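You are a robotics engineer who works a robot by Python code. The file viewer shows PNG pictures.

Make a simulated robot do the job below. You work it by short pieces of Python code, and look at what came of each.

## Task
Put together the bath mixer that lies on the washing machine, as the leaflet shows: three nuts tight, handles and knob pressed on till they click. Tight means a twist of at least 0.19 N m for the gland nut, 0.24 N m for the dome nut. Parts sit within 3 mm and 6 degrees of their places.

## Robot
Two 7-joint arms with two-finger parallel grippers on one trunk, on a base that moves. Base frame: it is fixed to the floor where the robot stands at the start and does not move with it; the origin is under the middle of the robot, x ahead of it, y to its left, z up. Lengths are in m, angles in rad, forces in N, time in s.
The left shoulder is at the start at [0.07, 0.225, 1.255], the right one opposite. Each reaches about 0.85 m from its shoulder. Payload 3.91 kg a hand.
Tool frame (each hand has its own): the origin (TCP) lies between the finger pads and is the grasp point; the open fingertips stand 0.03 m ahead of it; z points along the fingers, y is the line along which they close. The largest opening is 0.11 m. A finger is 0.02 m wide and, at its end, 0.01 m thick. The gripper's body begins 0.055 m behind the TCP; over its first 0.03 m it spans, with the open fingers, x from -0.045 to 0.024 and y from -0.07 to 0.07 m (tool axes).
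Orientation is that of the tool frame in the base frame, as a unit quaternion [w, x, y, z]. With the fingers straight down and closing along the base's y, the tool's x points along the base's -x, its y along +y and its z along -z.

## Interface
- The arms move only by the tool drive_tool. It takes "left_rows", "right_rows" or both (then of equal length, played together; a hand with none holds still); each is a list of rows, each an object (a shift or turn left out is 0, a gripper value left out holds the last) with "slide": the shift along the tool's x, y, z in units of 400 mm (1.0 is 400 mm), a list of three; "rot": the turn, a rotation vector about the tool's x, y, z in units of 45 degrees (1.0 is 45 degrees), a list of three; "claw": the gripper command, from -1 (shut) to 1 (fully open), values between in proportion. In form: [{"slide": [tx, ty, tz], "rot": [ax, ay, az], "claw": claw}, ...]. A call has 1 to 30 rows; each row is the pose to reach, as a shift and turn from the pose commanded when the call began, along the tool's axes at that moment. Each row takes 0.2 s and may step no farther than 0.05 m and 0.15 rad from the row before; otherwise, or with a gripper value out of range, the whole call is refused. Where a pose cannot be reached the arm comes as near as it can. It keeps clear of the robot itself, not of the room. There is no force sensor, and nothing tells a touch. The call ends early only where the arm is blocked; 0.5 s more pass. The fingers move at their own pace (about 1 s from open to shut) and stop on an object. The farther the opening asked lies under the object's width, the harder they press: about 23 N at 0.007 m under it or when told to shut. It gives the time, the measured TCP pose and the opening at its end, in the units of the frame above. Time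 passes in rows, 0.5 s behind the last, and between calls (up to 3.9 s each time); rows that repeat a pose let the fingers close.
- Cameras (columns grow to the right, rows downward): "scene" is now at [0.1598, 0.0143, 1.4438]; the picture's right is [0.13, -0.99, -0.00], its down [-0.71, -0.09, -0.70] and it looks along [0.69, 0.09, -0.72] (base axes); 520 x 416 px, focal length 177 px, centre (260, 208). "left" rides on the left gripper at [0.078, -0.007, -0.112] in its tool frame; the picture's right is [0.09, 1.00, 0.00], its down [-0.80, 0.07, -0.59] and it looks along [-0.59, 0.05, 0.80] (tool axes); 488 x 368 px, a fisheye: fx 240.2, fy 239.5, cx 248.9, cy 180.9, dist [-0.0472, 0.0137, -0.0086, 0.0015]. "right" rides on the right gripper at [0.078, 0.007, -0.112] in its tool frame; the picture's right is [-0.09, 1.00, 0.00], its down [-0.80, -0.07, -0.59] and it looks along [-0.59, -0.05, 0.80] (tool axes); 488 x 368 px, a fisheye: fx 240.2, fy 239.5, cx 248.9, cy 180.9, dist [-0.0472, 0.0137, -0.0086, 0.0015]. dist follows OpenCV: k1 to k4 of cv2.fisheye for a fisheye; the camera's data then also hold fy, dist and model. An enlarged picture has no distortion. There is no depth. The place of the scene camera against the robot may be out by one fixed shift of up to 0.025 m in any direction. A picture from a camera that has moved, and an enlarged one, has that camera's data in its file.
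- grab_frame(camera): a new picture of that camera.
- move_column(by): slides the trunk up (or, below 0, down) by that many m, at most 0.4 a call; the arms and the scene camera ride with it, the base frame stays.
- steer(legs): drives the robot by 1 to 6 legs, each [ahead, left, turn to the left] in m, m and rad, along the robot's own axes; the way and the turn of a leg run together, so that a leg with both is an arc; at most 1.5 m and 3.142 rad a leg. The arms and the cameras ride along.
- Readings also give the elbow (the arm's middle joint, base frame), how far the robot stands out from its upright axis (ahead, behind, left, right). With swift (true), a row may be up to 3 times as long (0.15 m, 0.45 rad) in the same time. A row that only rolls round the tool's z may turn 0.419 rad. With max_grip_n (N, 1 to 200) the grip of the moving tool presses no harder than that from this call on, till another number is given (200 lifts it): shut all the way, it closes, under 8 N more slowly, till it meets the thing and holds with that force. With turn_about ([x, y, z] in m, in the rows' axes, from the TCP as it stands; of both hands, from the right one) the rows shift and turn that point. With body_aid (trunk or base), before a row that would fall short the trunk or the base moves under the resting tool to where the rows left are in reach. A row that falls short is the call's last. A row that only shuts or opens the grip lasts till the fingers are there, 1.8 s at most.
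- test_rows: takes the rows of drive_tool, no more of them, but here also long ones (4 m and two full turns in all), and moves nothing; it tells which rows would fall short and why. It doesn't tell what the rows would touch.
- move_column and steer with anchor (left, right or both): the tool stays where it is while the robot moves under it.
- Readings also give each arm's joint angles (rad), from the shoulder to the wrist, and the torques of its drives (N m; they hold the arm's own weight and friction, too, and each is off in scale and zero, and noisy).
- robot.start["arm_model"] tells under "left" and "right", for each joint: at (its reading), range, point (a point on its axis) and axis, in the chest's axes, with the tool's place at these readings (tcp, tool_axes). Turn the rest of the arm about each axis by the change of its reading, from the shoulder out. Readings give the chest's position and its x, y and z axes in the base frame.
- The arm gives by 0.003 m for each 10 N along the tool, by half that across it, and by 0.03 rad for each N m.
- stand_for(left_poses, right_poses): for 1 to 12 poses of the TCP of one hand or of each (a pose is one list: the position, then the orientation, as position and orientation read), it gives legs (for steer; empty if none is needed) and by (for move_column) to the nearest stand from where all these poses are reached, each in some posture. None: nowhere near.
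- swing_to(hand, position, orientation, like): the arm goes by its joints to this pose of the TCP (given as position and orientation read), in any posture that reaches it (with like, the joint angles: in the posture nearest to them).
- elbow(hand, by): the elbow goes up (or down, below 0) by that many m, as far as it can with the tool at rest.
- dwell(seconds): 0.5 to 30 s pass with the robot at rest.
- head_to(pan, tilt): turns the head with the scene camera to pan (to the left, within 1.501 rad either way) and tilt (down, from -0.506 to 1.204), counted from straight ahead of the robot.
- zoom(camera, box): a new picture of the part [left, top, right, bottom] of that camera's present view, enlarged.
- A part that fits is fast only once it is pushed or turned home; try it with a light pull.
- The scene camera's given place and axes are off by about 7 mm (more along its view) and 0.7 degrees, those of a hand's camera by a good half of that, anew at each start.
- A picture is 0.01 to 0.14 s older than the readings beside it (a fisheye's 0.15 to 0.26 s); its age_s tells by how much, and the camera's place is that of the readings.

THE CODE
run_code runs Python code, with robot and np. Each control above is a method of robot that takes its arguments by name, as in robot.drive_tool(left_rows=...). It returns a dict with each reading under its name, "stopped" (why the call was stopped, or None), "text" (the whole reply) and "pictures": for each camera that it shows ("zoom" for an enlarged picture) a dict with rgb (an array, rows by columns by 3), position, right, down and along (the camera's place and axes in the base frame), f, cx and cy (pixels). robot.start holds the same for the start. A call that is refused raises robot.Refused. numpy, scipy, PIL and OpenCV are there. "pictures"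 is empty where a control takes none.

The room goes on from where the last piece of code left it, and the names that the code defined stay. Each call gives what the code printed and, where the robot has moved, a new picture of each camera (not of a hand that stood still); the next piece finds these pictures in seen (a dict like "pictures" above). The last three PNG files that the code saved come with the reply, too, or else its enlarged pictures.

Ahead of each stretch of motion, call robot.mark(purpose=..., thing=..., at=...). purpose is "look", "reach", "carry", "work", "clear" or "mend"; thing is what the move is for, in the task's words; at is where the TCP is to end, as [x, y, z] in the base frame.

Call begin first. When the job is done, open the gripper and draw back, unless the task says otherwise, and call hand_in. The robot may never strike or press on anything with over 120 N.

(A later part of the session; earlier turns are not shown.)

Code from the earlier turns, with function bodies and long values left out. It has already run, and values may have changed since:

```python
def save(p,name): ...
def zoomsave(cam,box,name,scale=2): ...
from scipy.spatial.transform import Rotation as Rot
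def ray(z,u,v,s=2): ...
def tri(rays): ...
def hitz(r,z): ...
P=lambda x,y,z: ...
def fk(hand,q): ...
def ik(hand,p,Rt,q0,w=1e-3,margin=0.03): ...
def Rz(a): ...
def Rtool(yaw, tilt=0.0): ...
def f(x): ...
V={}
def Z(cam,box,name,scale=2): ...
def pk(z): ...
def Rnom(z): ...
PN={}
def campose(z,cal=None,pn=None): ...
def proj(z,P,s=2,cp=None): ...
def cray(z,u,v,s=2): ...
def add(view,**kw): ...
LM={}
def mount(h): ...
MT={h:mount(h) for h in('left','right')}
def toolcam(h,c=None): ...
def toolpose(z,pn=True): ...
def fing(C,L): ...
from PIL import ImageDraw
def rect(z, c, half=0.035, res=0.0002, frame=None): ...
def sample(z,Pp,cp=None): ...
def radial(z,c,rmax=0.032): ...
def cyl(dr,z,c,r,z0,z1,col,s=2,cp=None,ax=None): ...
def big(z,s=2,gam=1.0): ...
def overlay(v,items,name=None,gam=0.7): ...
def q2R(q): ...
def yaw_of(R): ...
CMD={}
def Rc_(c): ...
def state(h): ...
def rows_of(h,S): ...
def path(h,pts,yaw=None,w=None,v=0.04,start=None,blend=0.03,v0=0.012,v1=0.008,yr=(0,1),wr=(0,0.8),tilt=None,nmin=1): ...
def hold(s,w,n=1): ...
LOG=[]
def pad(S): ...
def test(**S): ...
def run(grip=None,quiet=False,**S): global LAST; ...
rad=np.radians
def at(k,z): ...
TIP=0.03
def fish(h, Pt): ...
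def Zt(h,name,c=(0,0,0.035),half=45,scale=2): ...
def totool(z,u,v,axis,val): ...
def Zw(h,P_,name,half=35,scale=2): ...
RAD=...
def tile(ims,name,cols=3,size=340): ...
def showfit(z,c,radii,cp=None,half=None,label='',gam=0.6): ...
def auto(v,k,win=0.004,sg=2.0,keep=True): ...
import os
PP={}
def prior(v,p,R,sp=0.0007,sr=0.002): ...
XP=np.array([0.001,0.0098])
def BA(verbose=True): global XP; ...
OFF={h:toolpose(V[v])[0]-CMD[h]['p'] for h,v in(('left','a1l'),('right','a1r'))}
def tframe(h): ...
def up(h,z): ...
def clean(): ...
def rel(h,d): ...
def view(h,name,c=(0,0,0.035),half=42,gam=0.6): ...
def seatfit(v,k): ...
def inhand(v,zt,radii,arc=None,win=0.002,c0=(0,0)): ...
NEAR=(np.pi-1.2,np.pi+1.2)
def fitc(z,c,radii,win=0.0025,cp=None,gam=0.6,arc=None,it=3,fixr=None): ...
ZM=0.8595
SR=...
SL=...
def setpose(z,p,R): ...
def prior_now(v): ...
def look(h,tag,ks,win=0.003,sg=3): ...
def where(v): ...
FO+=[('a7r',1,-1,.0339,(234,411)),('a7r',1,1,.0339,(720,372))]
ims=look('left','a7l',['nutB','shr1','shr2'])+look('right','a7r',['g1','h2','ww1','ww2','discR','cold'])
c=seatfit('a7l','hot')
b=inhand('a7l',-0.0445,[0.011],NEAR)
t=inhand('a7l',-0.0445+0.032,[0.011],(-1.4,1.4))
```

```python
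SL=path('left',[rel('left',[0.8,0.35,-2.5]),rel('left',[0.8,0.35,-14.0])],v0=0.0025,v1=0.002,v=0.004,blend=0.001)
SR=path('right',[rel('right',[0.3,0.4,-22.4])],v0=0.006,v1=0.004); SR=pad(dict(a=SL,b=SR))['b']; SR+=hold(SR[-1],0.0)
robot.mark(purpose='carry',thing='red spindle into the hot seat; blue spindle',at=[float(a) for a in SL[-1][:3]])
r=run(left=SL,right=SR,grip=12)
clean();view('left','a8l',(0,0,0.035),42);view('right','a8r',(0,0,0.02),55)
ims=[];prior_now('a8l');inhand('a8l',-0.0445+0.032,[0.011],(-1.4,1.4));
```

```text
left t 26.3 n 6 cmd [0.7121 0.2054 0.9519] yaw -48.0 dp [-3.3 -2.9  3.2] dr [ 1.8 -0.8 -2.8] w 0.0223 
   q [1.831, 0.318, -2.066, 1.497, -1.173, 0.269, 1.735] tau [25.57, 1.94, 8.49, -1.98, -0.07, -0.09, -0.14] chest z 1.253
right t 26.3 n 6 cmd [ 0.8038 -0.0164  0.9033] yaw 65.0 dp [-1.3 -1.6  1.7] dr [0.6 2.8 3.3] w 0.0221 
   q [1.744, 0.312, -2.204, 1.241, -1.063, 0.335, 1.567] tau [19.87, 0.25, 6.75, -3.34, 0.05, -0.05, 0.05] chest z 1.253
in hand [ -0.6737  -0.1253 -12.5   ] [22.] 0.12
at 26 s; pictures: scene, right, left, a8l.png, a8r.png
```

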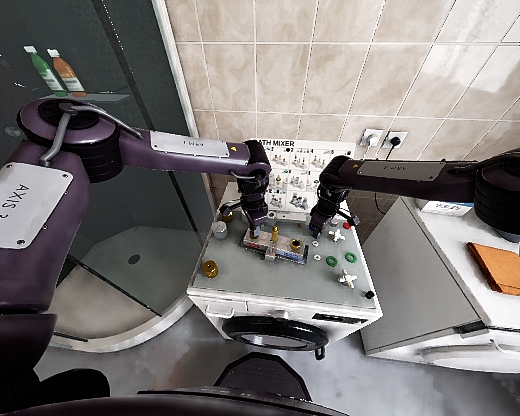

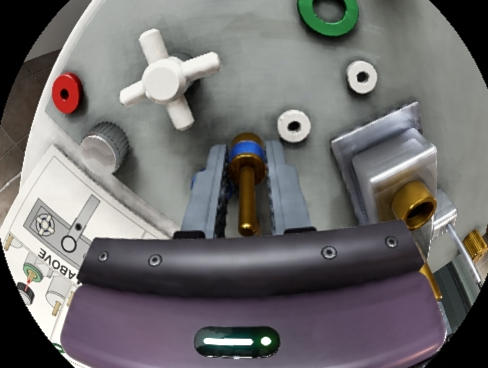

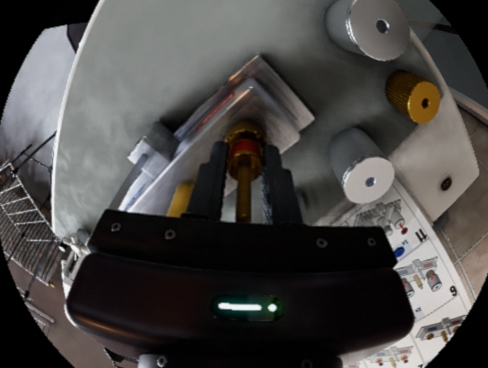

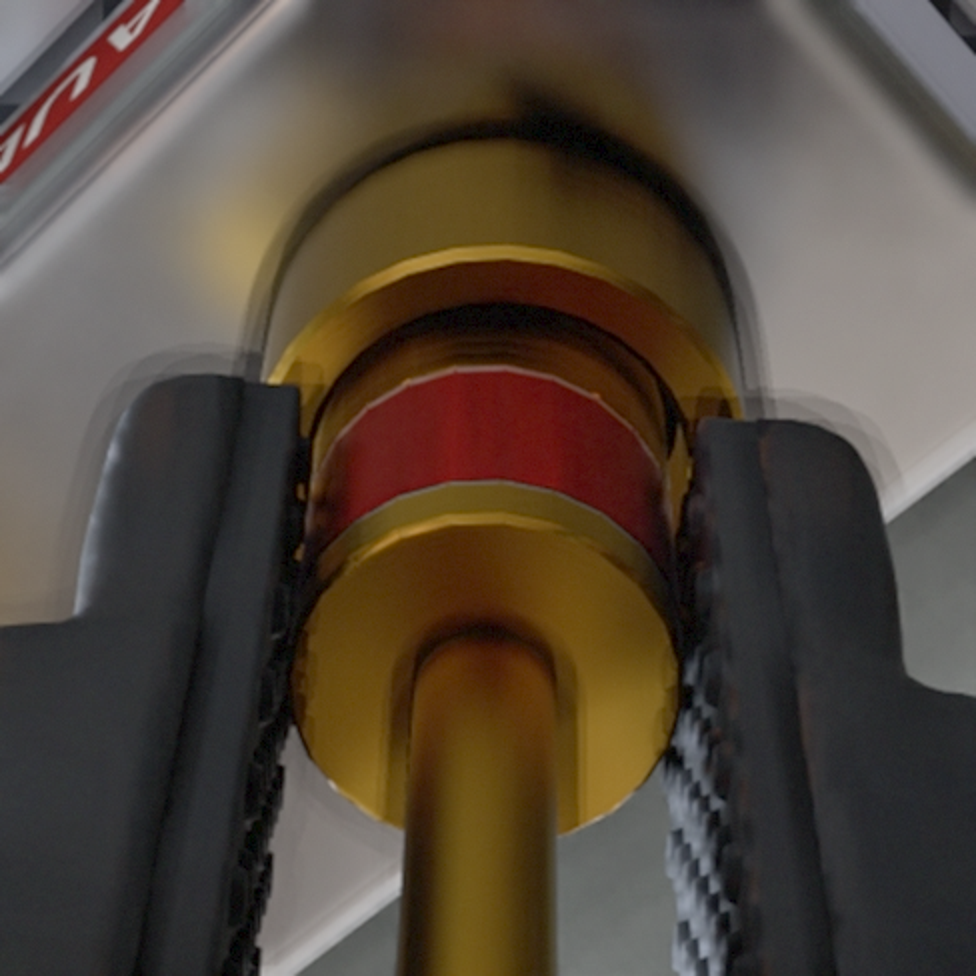

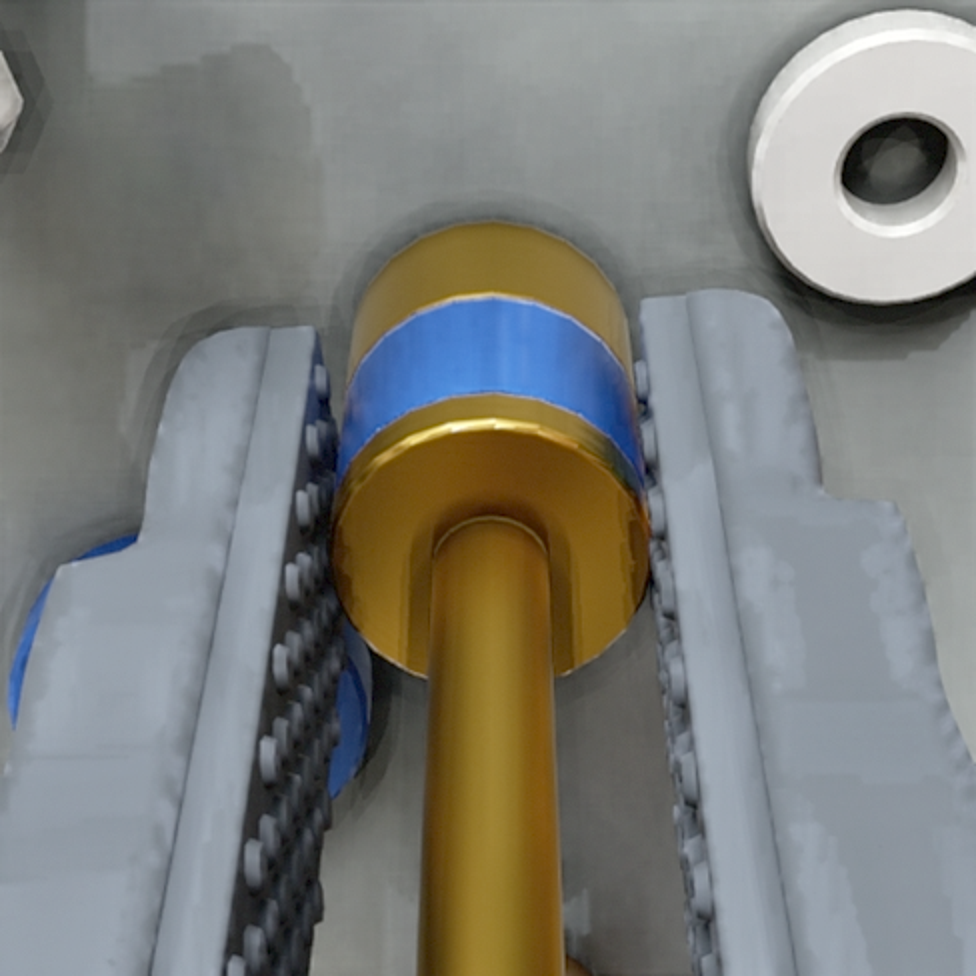

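```python
OFF['left']=np.array([-0.0019,-0.0006,0.0012]); OFF['right']=np.array([-0.0013,-0.0012,0.0009])
robot.mark(purpose='clear',thing='red spindle in the hot seat',at=[float(a) for a in up('left',1.04)])
r=run(left=hold(state('left'),0.036))
SL=path('left',[up('left',1.05),at('nutA',1.03)-OFF['left']*[1,1,0],at('nutA',LM['nutA'][2]+0.008+TIP)-OFF['left']],yaw=rad(2),w=0.056,yr=(0.35,0.9),wr=(0.35,0.7),blend=0.03,v=0.04)
SR=[state('right')]*2+path('right',[up('right',0.99),at('cold',0.99)-OFF['right']*[1,1,0],at('cold',LM['cold'][2]+0.005+0.045)-OFF['right']],blend=0.022,v=0.03)
print(len(SL),len(SR))
robot.mark(purpose='carry',thing='blue spindle to the cold seat',at=[float(a) for a in SR[-1][:3]])
r=run(left=SL,right=SR)
clean();view('right','a9r',(0,0,0.042),42);view('left','a9l',(0,0,0.04),60); Zw('scene',LM['post']-[0,0,0.04],'a9s',34)
```

```text
left t 27.2 n 1 cmd [0.7121 0.2054 0.9519] yaw -48.0 dp [-2.1 -1.2  1.9] dr [ 0.   0.  -2.8] w 0.0361 
   q [1.829, 0.316, -2.068, 1.492, -1.171, 0.271, 1.733] tau [26.76, 2.25, 8.95, -2.09, 0.02, -0.09, -0.19] chest z 1.253
14 12
left t 31.0 n 14 cmd [0.5549 0.3025 0.9397] yaw 2.0 dp [-2.9  0.2 -0.2] dr [-2.   2.  -4.9] w 0.0561 
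   q [1.939, 0.88, -2.183, 2.145, -1.171, 0.023, 2.628] tau [18.81, -0.35, 8.38, -0.28, 0.03, -0.07, -0.16] chest z 1.2538
right t 31.0 n 14 cmd [0.7108 0.0557 0.9662] yaw 65.0 dp [-3.1 -0.9  1.3] dr [0.6 2.8 3.3] w 0.0221 
   q [1.862, 0.293, -2.042, 1.58, -1.183, 0.274, 1.878] tau [18.66, 2.42, 7.93, -2.43, 0.0, -0.23, 0.12] chest z 1.2538
at 31 s; pictures: scene, right, left, a9r.png, a9l.png, a9s.png
```

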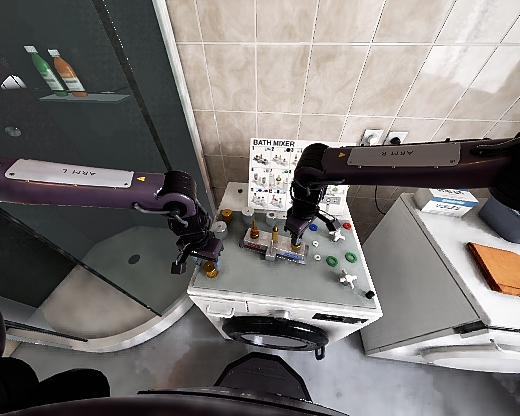

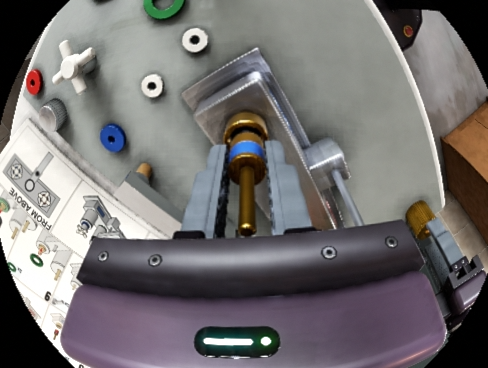

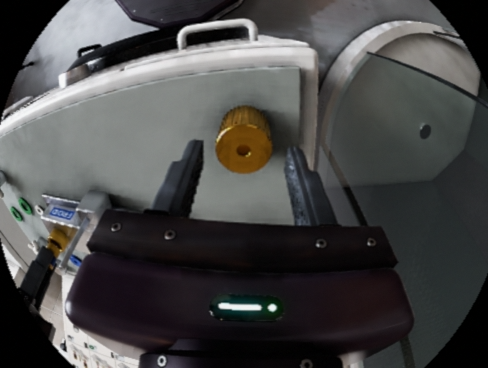

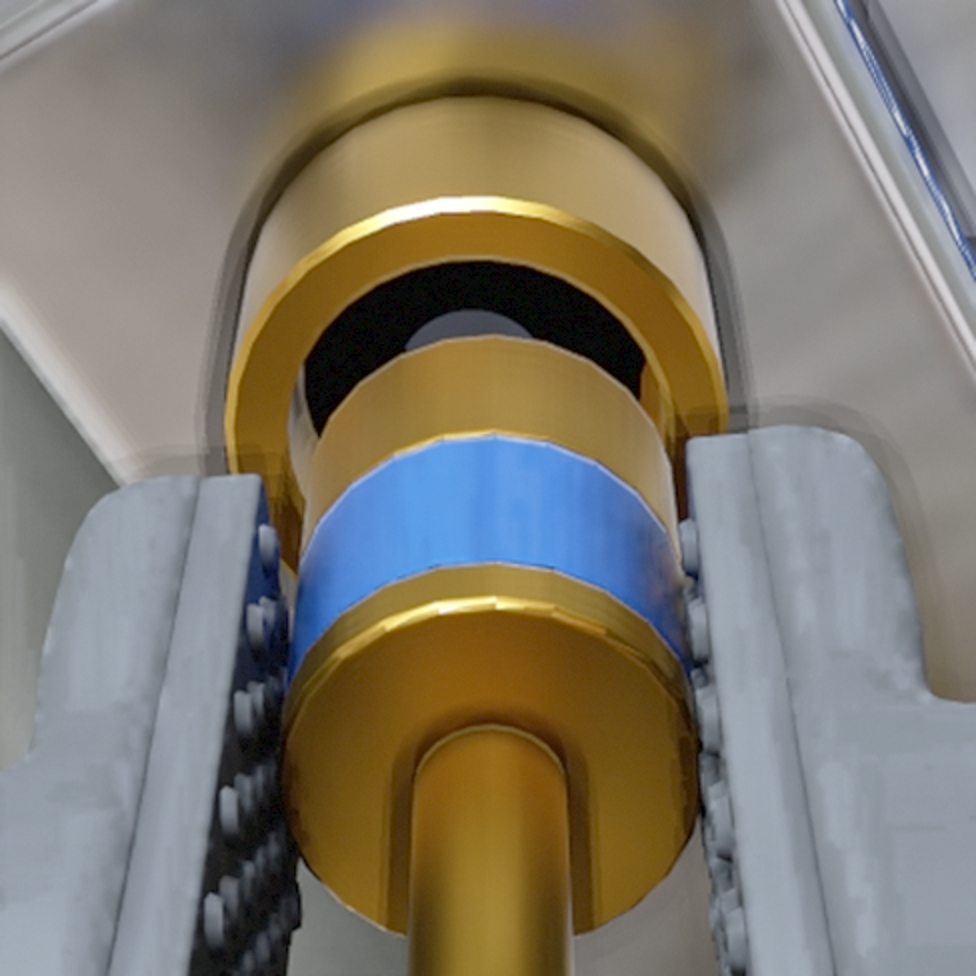

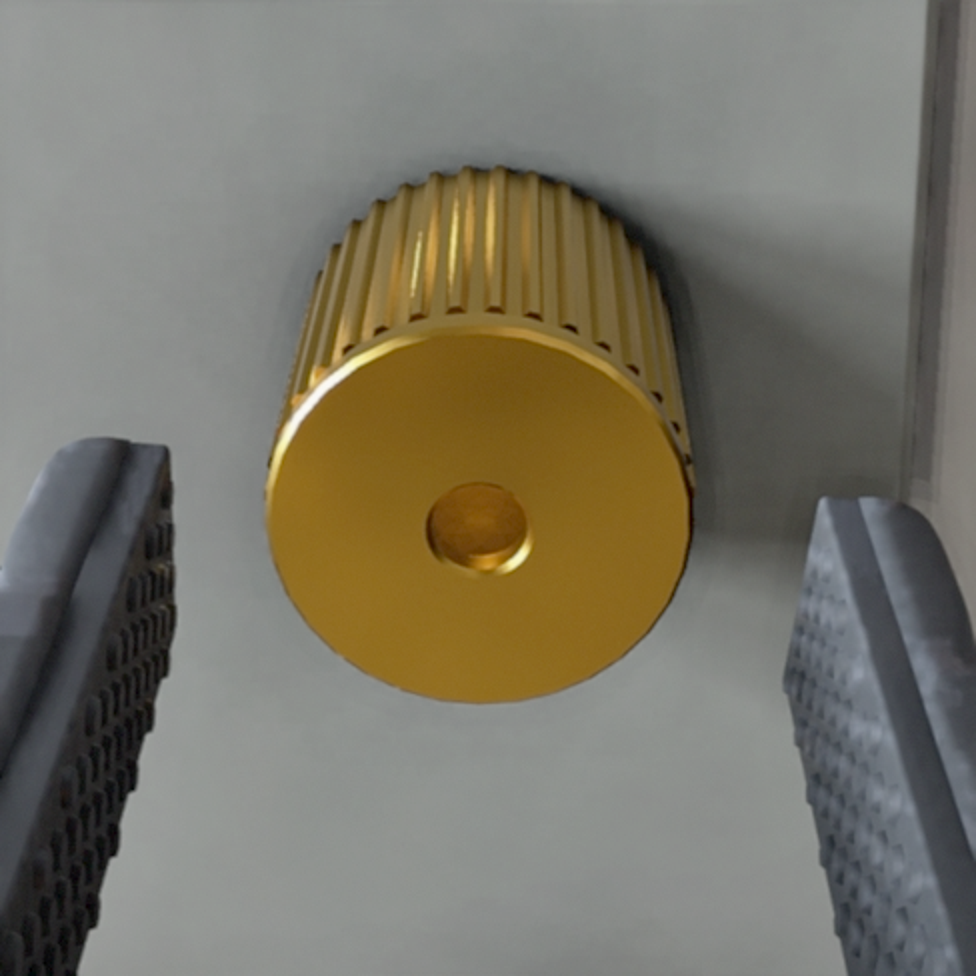

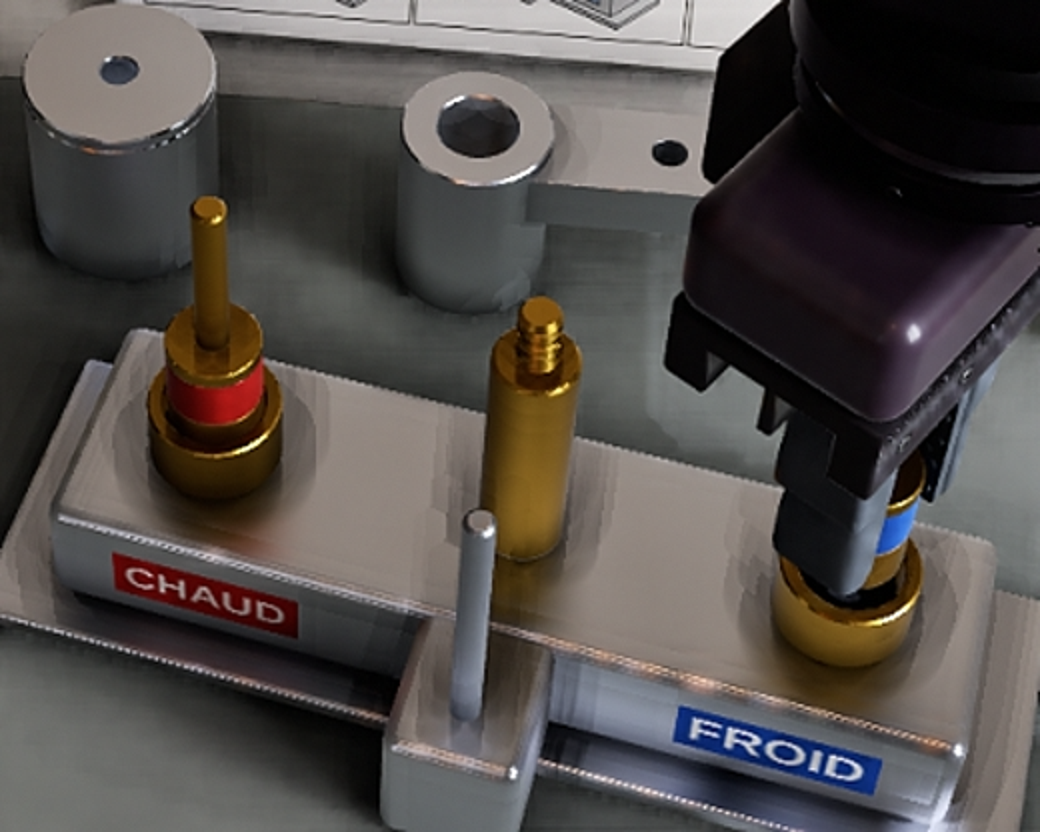

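```python
FO+=[('a9l',1,-1,.0561,(168,445)),('a9l',1,1,.0561,(821,497))]
prior_now('a9l'); RAD['nutA']=RAD['nutB']=[0.0049,0.0199]
ims=[auto('a9l','nutA',sg=3)]+look('right','a9r',['h2','ww1','ww2','discB'])
LM['stH']=LM['hot']+[0,0,0.068]
add('a9s',post=(541,313),rod=(479,520),spouth=(669,153),spout=(479,127),shr2=(119,69))
BA(1)
c=seatfit('a9r','cold'); b=inhand('a9r',-0.0445,[0.011],NEAR); t=inhand('a9r',-0.0445+0.032,[0.011],(-1.4,1.4)); print('spindle-seat',(b-c)*1e3,(t-c)*1e3)
where('a9r');p,R=where('a9l');print(LM['nutA'],LM['hot'],LM['cold'],XP)
o,d=cray(V['a9s'],209,207); t=(LM['hot'][0]-o[0])/d[0]; print('red stem top',o+t*d)
clean();tile(ims,'fits',4,260)
```

```text
a9l nutA d [ 0.28 -0.68  0.  ] dia [10.38 39.92] err 0.08
a9r_h2 h2 d [-0.22 -1.47  0.  ] dia [18.12] err 0.12
a9r_ww1 ww1 d [-0.46 -0.68  0.  ] dia [ 8.54 22.07] err 0.05
a9r_ww2 ww2 d [-0.35 -0.86  0.  ] dia [ 8.62 21.98] err 0.04
a9r_discB discB d [-0.25 -1.12  0.  ] dia [ 8.94 31.9 ] err 0.07
cost 82.20304043617976 453 XP [0.9393 9.6957] [0.0733 0.075 ]
left [ 2.32 -3.57 -3.66  3.18  0.29  1.66] [0.27 0.31 0.39 1.81 1.53 1.24]
right [ 0.88 -6.57  8.62 -5.7   1.1   3.63] [0.23 0.27 0.36 1.7  1.39 1.11]
scene [ 0.03 13.32  0.2   2.11 -4.33 -0.45] [1.39 1.3  0.82 2.   2.08 1.39]
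cold seen-map [0.0115 0.0209 0.    ] [24.  30.4] 0.04
in hand [  0.7152  -0.0488 -44.5   ] [22.] 0.08
in hand [  0.3628   0.1802 -12.5   ] [22.] 0.04
spindle-seat [-0.1813  1.381   5.6364] [-0.5208  1.1325 37.6364]
a9r tcp [0.7089 0.0551 0.9673] z axis [-0.0005  0.0008 -1.    ] yaw 65.12 off [-1.88 -0.61  1.07]
a9l tcp [0.5524 0.3027 0.9399] z axis [-0.0004 -0.0027 -1.    ] yaw 1.8 off [-2.47  0.2   0.24]
[0.5529 0.3017 0.9027] [0.7091 0.2046 0.9171] [0.7094 0.0544 0.9172] [0.0009 0.0097]
red stem top [0.7091 0.204  0.9873]
at 31 s; pictures: fits.png
```

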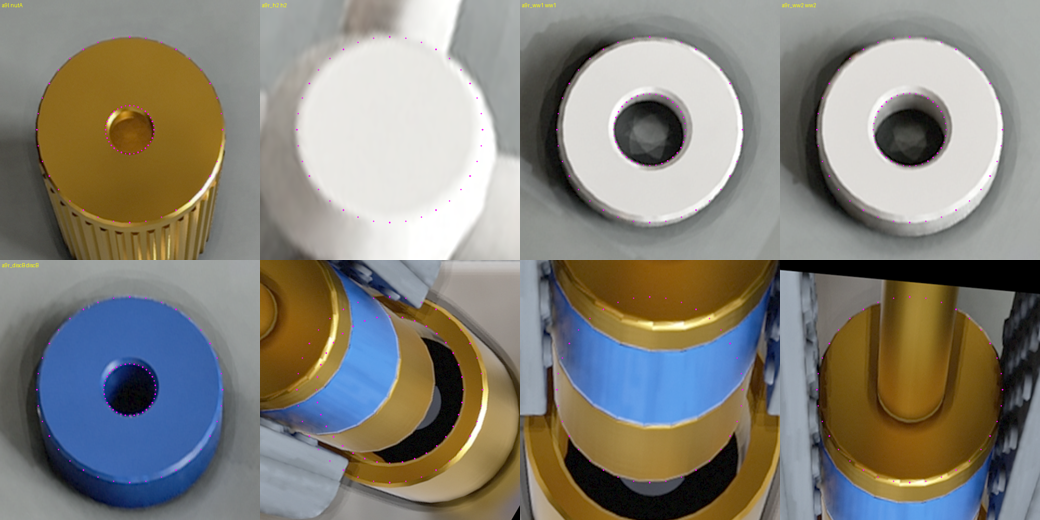

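```python
SR=path('right',[rel('right',[0.25,-1.25,-2.5]),rel('right',[0.25,-1.25,-13.8])],v0=0.0025,v1=0.002,v=0.004,blend=0.001)
SL=path('left',[rel('left',[0.5,-1.0,-29.2])],v0=0.006,v1=0.004); SL=pad(dict(a=SL,b=SR))['a']; SL+=hold(SL[-1],0.0)
robot.mark(purpose='carry',thing='blue spindle into the cold seat; gland nut',at=[float(a) for a in SR[-1][:3]])
r=run(left=SL,right=SR,grip=12)
clean();view('right','a10r',(0,0,0.035),42);view('left','a10l',(0,0,0.02),62)
ims=[];prior_now('a10r');inhand('a10r',-0.0445+0.032,[0.011],(-1.4,1.4));prior_now('a10l');inhand('a10l',-0.008,[0.0049,0.0199]);
```

```text
left t 33.8 n 6 cmd [0.5554 0.3015 0.9105] yaw 2.0 dp [-2.9  1.4  0.8] dr [-0.   2.   3.1] w 0.0405 
   q [1.831, 0.867, -2.159, 2.101, -1.154, -0.047, 2.611] tau [18.8, -0.55, 9.03, 0.43, 0.17, -0.02, -0.12] chest z 1.2536
right t 33.8 n 6 cmd [0.711  0.0545 0.9524] yaw 65.0 dp [-1.8 -1.2  2.7] dr [0.  0.  3.3] w 0.0221 
   q [1.857, 0.288, -2.072, 1.581, -1.147, 0.265, 1.887] tau [16.52, 1.94, 6.66, -1.74, -0.38, 0.21, 0.15] chest z 1.2536
in hand [  0.3887   0.1245 -12.5   ] [22.] 0.08
in hand [-0.5524 -0.1336 -8.    ] [10.051 39.882] 0.11
at 34 s; pictures: scene, right, left, a10r.png, a10l.png
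```

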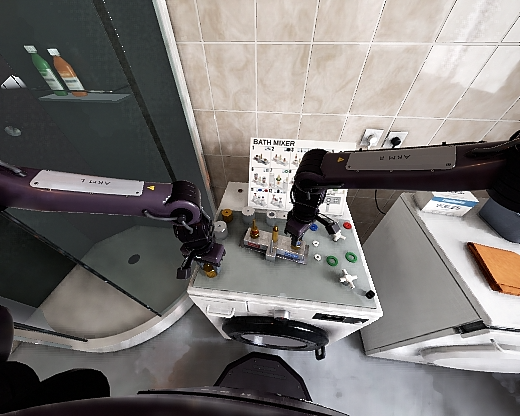

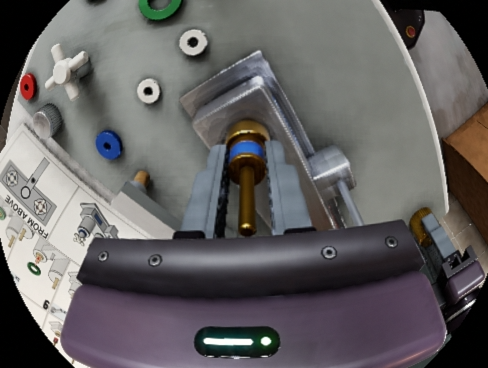

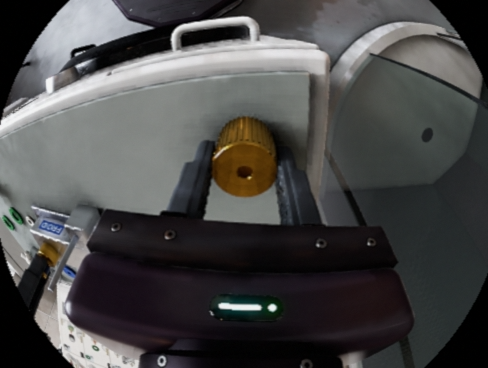

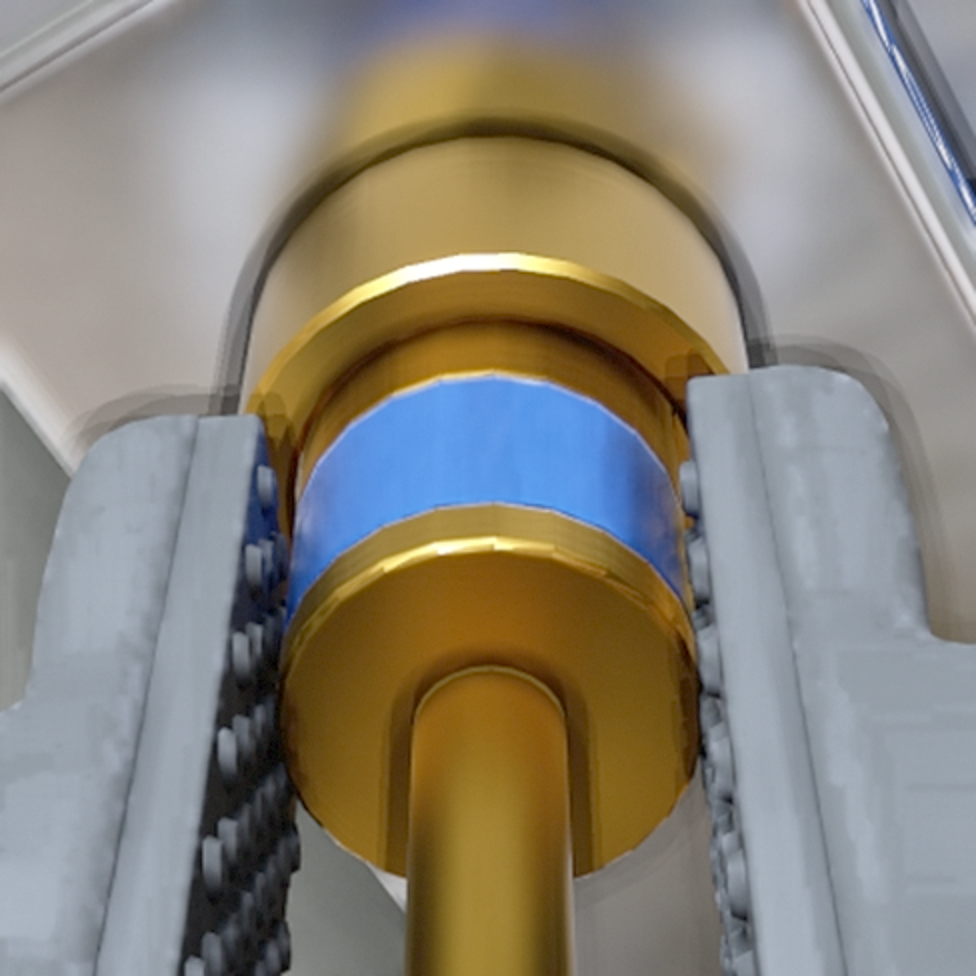

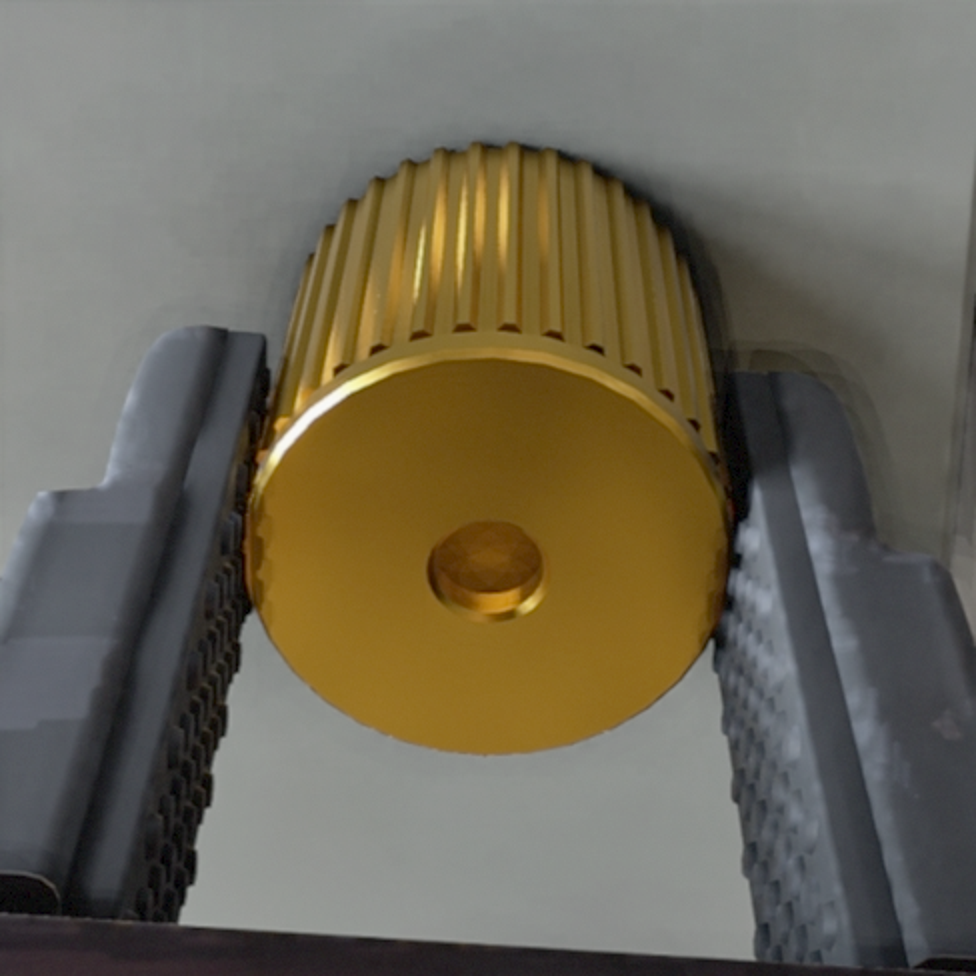

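```python
OFF['right']=np.array([-0.0015,-0.0010,0.0010]); ZM=0.8593
robot.mark(purpose='clear',thing='blue spindle in the cold seat',at=[float(a) for a in up('right',1.035)])
r=run(right=hold(state('right'),0.036))
SR=path('right',[up('right',1.05),at('ww1',1.03)-OFF['right']*[1,1,0],at('ww1',ZM+0.012+TIP)-OFF['right']],blend=0.025,v=0.04)
print(np.array(SR)[:,:3])
robot.mark(purpose='reach',thing='white washer',at=[float(a) for a in SR[-1][:3]])
r=run(right=SR)
prior_now(view('right','a11r',(0,0,0.035),50)['name'])
ims=[auto('a11r','ww1',sg=3)]+look('right','a11r',['g1','ww2','discB','h2'])
BA(1);p,R=where('a11r');print(LM['ww1'],(LM['ww1']-p)*1e3)
clean();big(V['a11r']).save('a11r.png');Zw('scene',LM['post']-[0,0,0.04],'a11s',34)
```

```text
right t 34.9 n 1 cmd [0.711  0.0545 0.9524] yaw 65.0 dp [-3.4 -0.3  0.9] dr [0.6 2.8 3.3] w 0.0361 
   q [1.855, 0.288, -2.073, 1.583, -1.148, 0.265, 1.887] tau [18.19, 1.48, 7.3, -2.78, -0.05, -0.14, 0.09] chest z 1.2536
[[ 0.711   0.0545  0.9631]
 [ 0.711   0.0545  0.9867]
 [ 0.711   0.0545  1.0224]
 [ 0.7113  0.0349  1.0449]
 [ 0.7118  0.0001  1.0368]
 [ 0.7122 -0.0263  1.0158]
 [ 0.7122 -0.0277  0.9803]
 [ 0.7122 -0.0277  0.9474]
 [ 0.7122 -0.0277  0.9231]
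 [ 0.7122 -0.0277  0.9074]
 [ 0.7122 -0.0277  0.9003]]
right t 37.4 n 11 cmd [ 0.7122 -0.0277  0.9003] yaw 65.0 dp [-1.5 -2.5  1.4] dr [0.6 2.8 3.3] w 0.0361 
   q [1.806, 0.489, -2.194, 1.684, -1.042, 0.148, 1.775] tau [17.58, 0.6, 7.09, -1.5, 0.06, -0.22, 0.06] chest z 1.2544
a11r ww1 d [ 1.2  -0.24  0.  ] dia [ 8.55 21.74] err 0.05
a11r_g1 g1 d [1.08 0.08 0.  ] dia [21.22 37.04] err 0.09
a11r_ww2 ww2 d [ 0.59 -0.28  0.  ] dia [ 9.21 21.9 ] err 0.23
a11r_discB discB d [ 0.47 -0.48  0.  ] dia [ 8.7  31.82] err 0.07
a11r_h2 h2 d [ 0.31 -0.16  0.  ] dia [17.75] err 0.06
cost 87.03731849599643 475 XP [0.9373 9.6977] [0.073 0.075]
left [ 2.29 -3.6  -3.64  3.02  0.52  1.53] [0.27 0.31 0.39 1.8  1.52 1.23]
right [ 0.93 -6.67  8.61 -6.35  0.8   3.44] [0.23 0.27 0.36 1.66 1.38 1.1 ]
scene [ 0.11 13.38  0.27  2.24 -4.45 -0.61] [1.38 1.29 0.82 1.99 2.07 1.38]
a11r tcp [ 0.7098 -0.0294  0.9018] z axis [-0.0004  0.     -1.    ] yaw 65.11 off [-2.43 -1.74  1.52]
[ 0.711  -0.0287  0.8639] [  1.1953   0.7232 -37.9409]
at 37 s; pictures: scene, right, a11r.png, a11s.png
```

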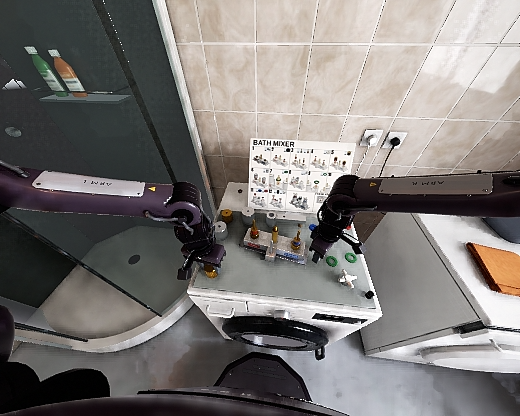

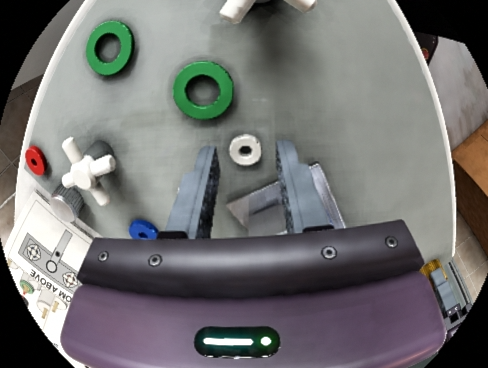

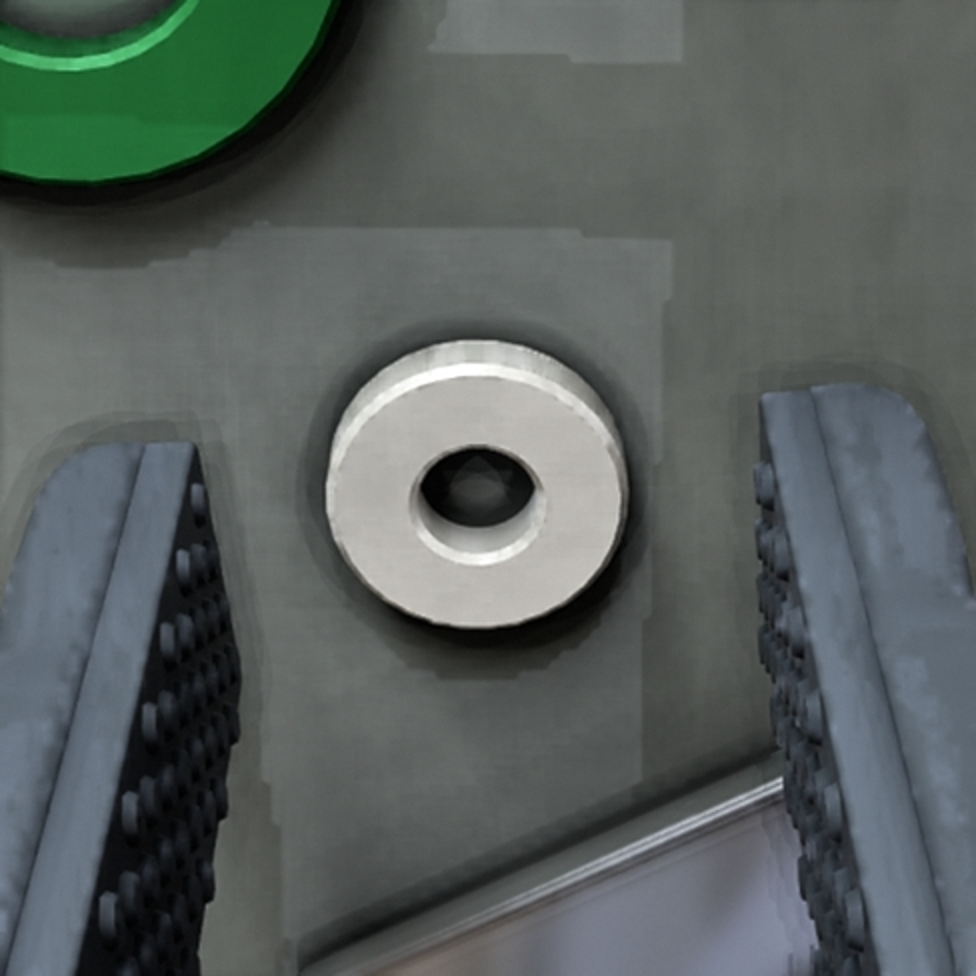

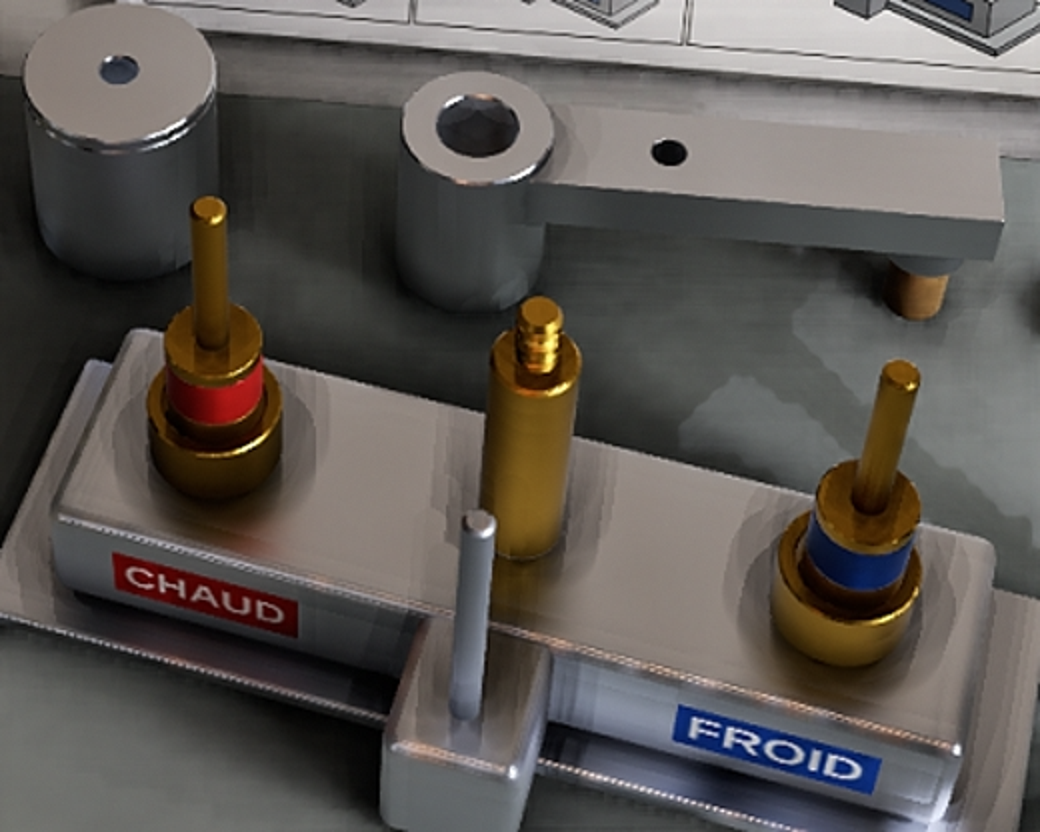

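```python
S=path('right',[rel('right',[1.2,0.7,-11.9])],v0=0.005,v1=0.003); S+=hold(S[-1],0.0)
robot.mark(purpose='reach',thing='white washer',at=[float(a) for a in S[-1][:3]])
r=run(right=S,grip=12)
ims=[];prior_now(view('right','a12r',(0,0,0.028),40)['name']); b=inhand('a12r',-0.026,[0.0044,0.0109])
assert 0.019<r['right_width']<0.024
OFF['right']=np.array([-0.0017,-0.0011,0.0011])
ZS=0.9868
for k,s in(('stH','hot'),('stC','cold')): LM[k]=at(s,ZS)
S=path('right',[up('right',1.045),at('hot',1.055)-OFF['right']*[1,1,0],at('hot',ZS+0.006+0.031)-OFF['right']],blend=0.025,v=0.04)
print(np.array(S)[:,:3]); test(right=S)
robot.mark(purpose='carry',thing='white washer to the red spindle',at=[float(a) for a in S[-1][:3]])
r=run(right=S)
clean();big(V['a12r']).save('a12r.png');prior_now(view('right','a13r',(0,0,0.045),45)['name']);Zw('scene',LM['hot']+[0,0,0.05],'a13s',24)
```

```text
right t 39.7 n 4 cmd [ 0.7134 -0.027   0.8884] yaw 65.0 dp [-2.4 -1.6  1.2] dr [-4.9  4.  -0.1] w 0.0198 
   q [1.777, 0.475, -2.197, 1.656, -1.03, 0.14, 1.766] tau [17.79, 1.25, 7.33, -1.47, -0.07, -0.07, 0.14] chest z 1.2543
in hand [ -0.1308   0.0418 -26.    ] [ 8.6842 21.9964] 0.06
[[ 0.7134 -0.027   0.9003]
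 [ 0.7134 -0.027   0.9263]
 [ 0.7134 -0.027   0.9658]
 [ 0.7134 -0.027   1.0053]
 [ 0.7133 -0.0174  1.0418]
 [ 0.7129  0.0213  1.0471]
 [ 0.7125  0.0608  1.0488]
 [ 0.7121  0.1002  1.0505]
 [ 0.7117  0.1397  1.0522]
 [ 0.7113  0.176   1.0537]
 [ 0.711   0.2009  1.0469]
 [ 0.711   0.2057  1.0306]
 [ 0.711   0.2057  1.0227]]
every row is in reach
right t 43.1 n 13 cmd [0.711  0.2057 1.0227] yaw 65.0 dp [-2.1 -1.   1.8] dr [-2.8  0.6  3.3] w 0.0198 
   q [1.943, -0.211, -2.075, 1.093, -1.206, 0.585, 1.925] tau [18.83, 4.79, 5.57, -4.86, -0.06, -0.14, 0.11] chest z 1.2556
at 43 s; pictures: scene, right, a12r.png, a13r.png, a13s.png
```

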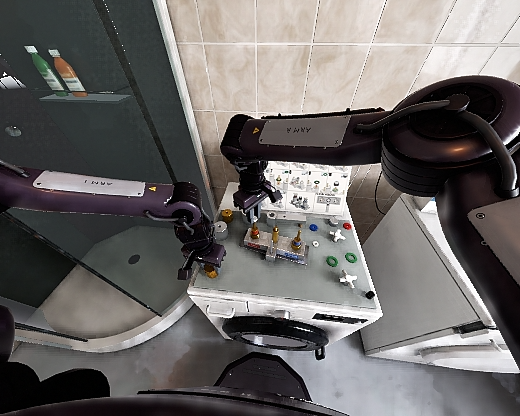

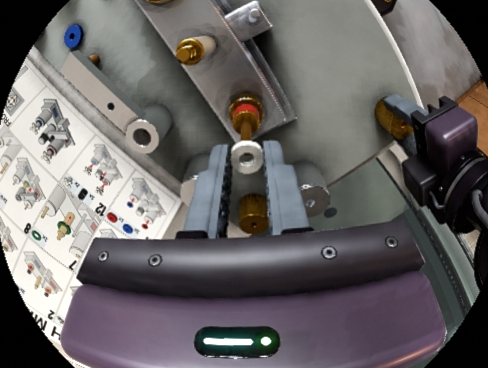

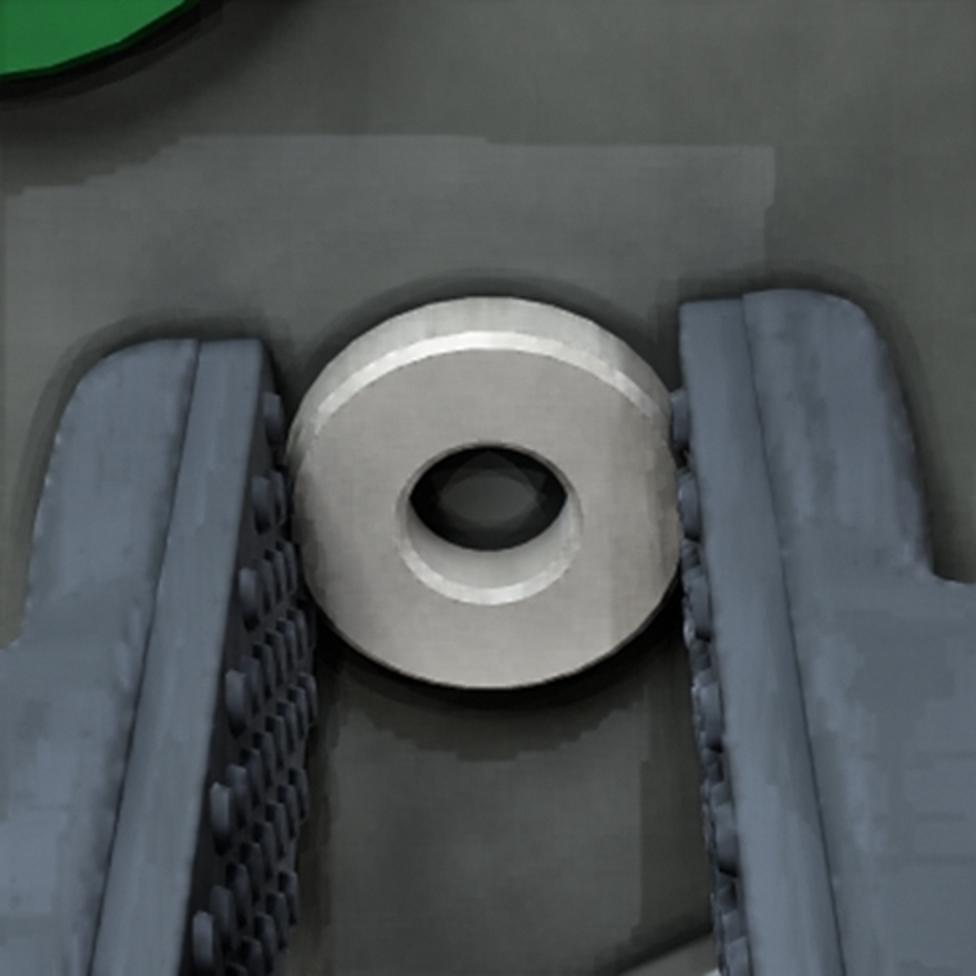

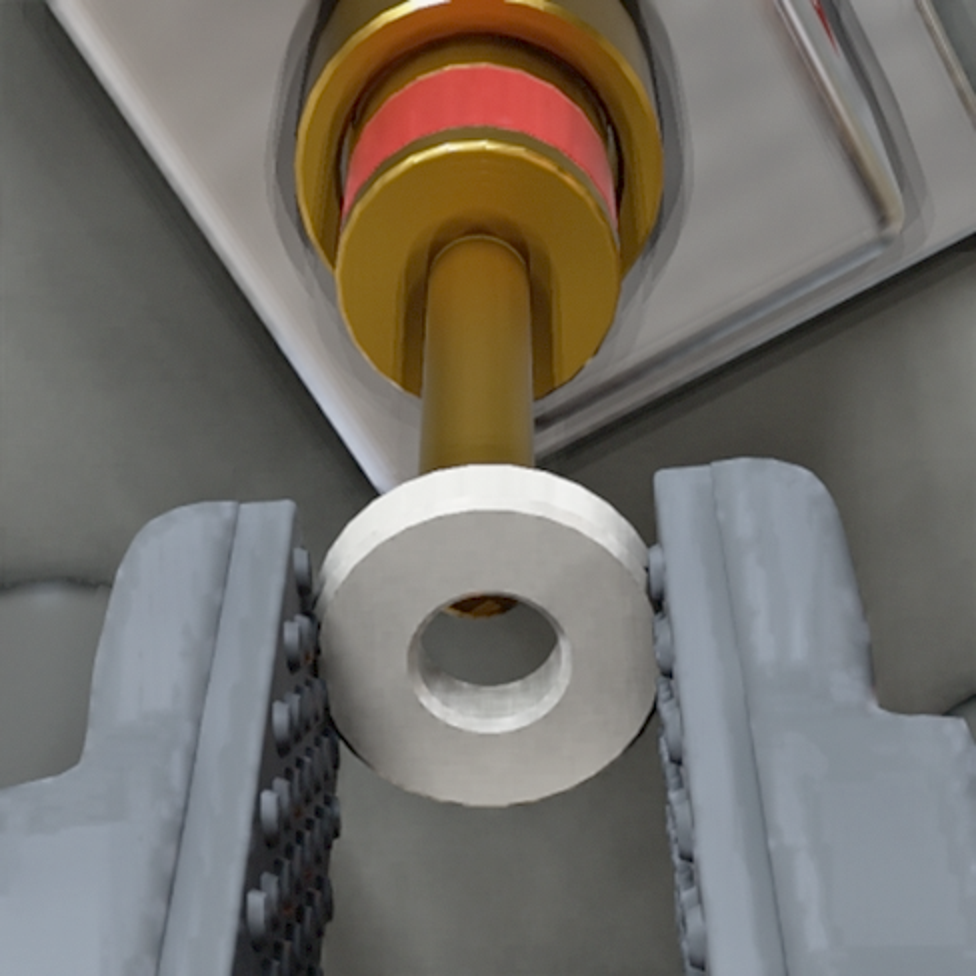

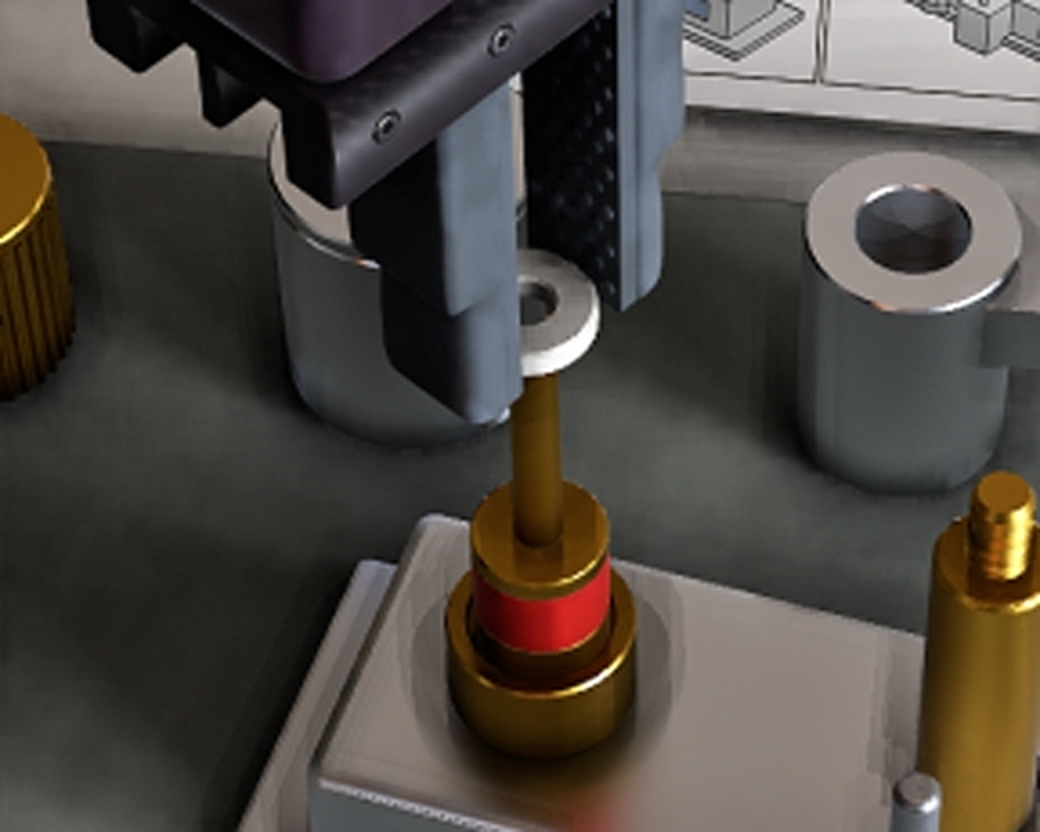

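```python
RAD['post']=[0.0040]; RAD['rod']=[0.0025]
ims=look('right','a13r',['spout','spouth','discB'])
Zw('right',LM['post'],'a13r_post',30,2); Zw('right',LM['hot']+[0,0,0.02],'a13r_hot',32,1)
c=seatfit('a13r_hot','hot'); uv=proj(V['a13r_hot'],c); add('a13r_hot',hot=(uv[0],uv[1],3))
BA(1); where('a13r')
def farfit(v,c,radii,w=1.5,win=0.002):
    z=V[v]; a0=CMD[z['cam']]['yaw']; cc,rr,e=fitc(z,c,radii,win=win,arc=(a0-w,a0+w)); print('far arc, seen-map',np.round((cc-c)*1e3,2),round(e*1e3,2)); ims.append(showfit(z,cc,rr)); return cc
ZB=ZS-0.0443
c=farfit('a13r_hot',at('hot',ZB-0.0006),[0.011])
b=inhand('a13r',-0.026,[0.0044,0.0109]); print('washer-spindle',(b-c)*1e3,'washer-seat',(b-LM['hot'])*1e3)
z=V['a13r']; a0=CMD['right']['yaw']
im=big(z,2,0.7); dr=ImageDraw.Draw(im); cyl(dr,z,c,0.004,ZB,ZS-0.001,(255,0,255)); cyl(dr,z,c,0.011,ZB-0.0006,ZB-0.0006,(255,0,255)); cyl(dr,z,b,0.011,b[2]-0.0006,b[2]-0.0044,(0,255,0))
clean();tile(ims,'fits',3,300); im.save('ov.png'); big(V['a13r_post']).save('post.png')
```

```text
a13r_spout spout d [ 1.34 -0.4   0.  ] dia [21.07 40.15] err 0.07
a13r_spouth spouth d [ 1.31 -1.    0.  ] dia [9.1] err 0.05
a13r_discB discB d [ 0.74 -1.51  0.  ] dia [ 9.33 31.59] err 0.12
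hot seen-map [ 0.7714 -0.8425  0.    ] [24.  30.4] 0.18
cost 90.47324050910339 495 XP [0.9289 9.6927] [0.0723 0.0748]
left [ 2.29 -3.65 -3.63  2.73  0.52  1.58] [0.27 0.31 0.38 1.79 1.51 1.22]
right [ 0.88 -6.74  8.68 -6.75  1.09  3.81] [0.22 0.26 0.36 1.59 1.34 1.06]
scene [ 0.32 13.69  0.31  2.8  -4.67 -0.54] [1.38 1.28 0.81 1.97 2.07 1.37]
a13r tcp [0.7086 0.2052 1.0238] z axis [-0.0013 -0.     -1.    ] yaw 65.11 off [-2.37 -0.55  1.09]
far arc, seen-map [-0.27  0.14  0.  ] 0.04
in hand [  0.2888  -0.1494 -26.    ] [ 9.6832 21.1893] 0.11
washer-spindle [-0.2822  0.8225 55.8931] washer-seat [-0.5532  0.9671 81.0222]
at 43 s; pictures: fits.png, ov.png, post.png
```

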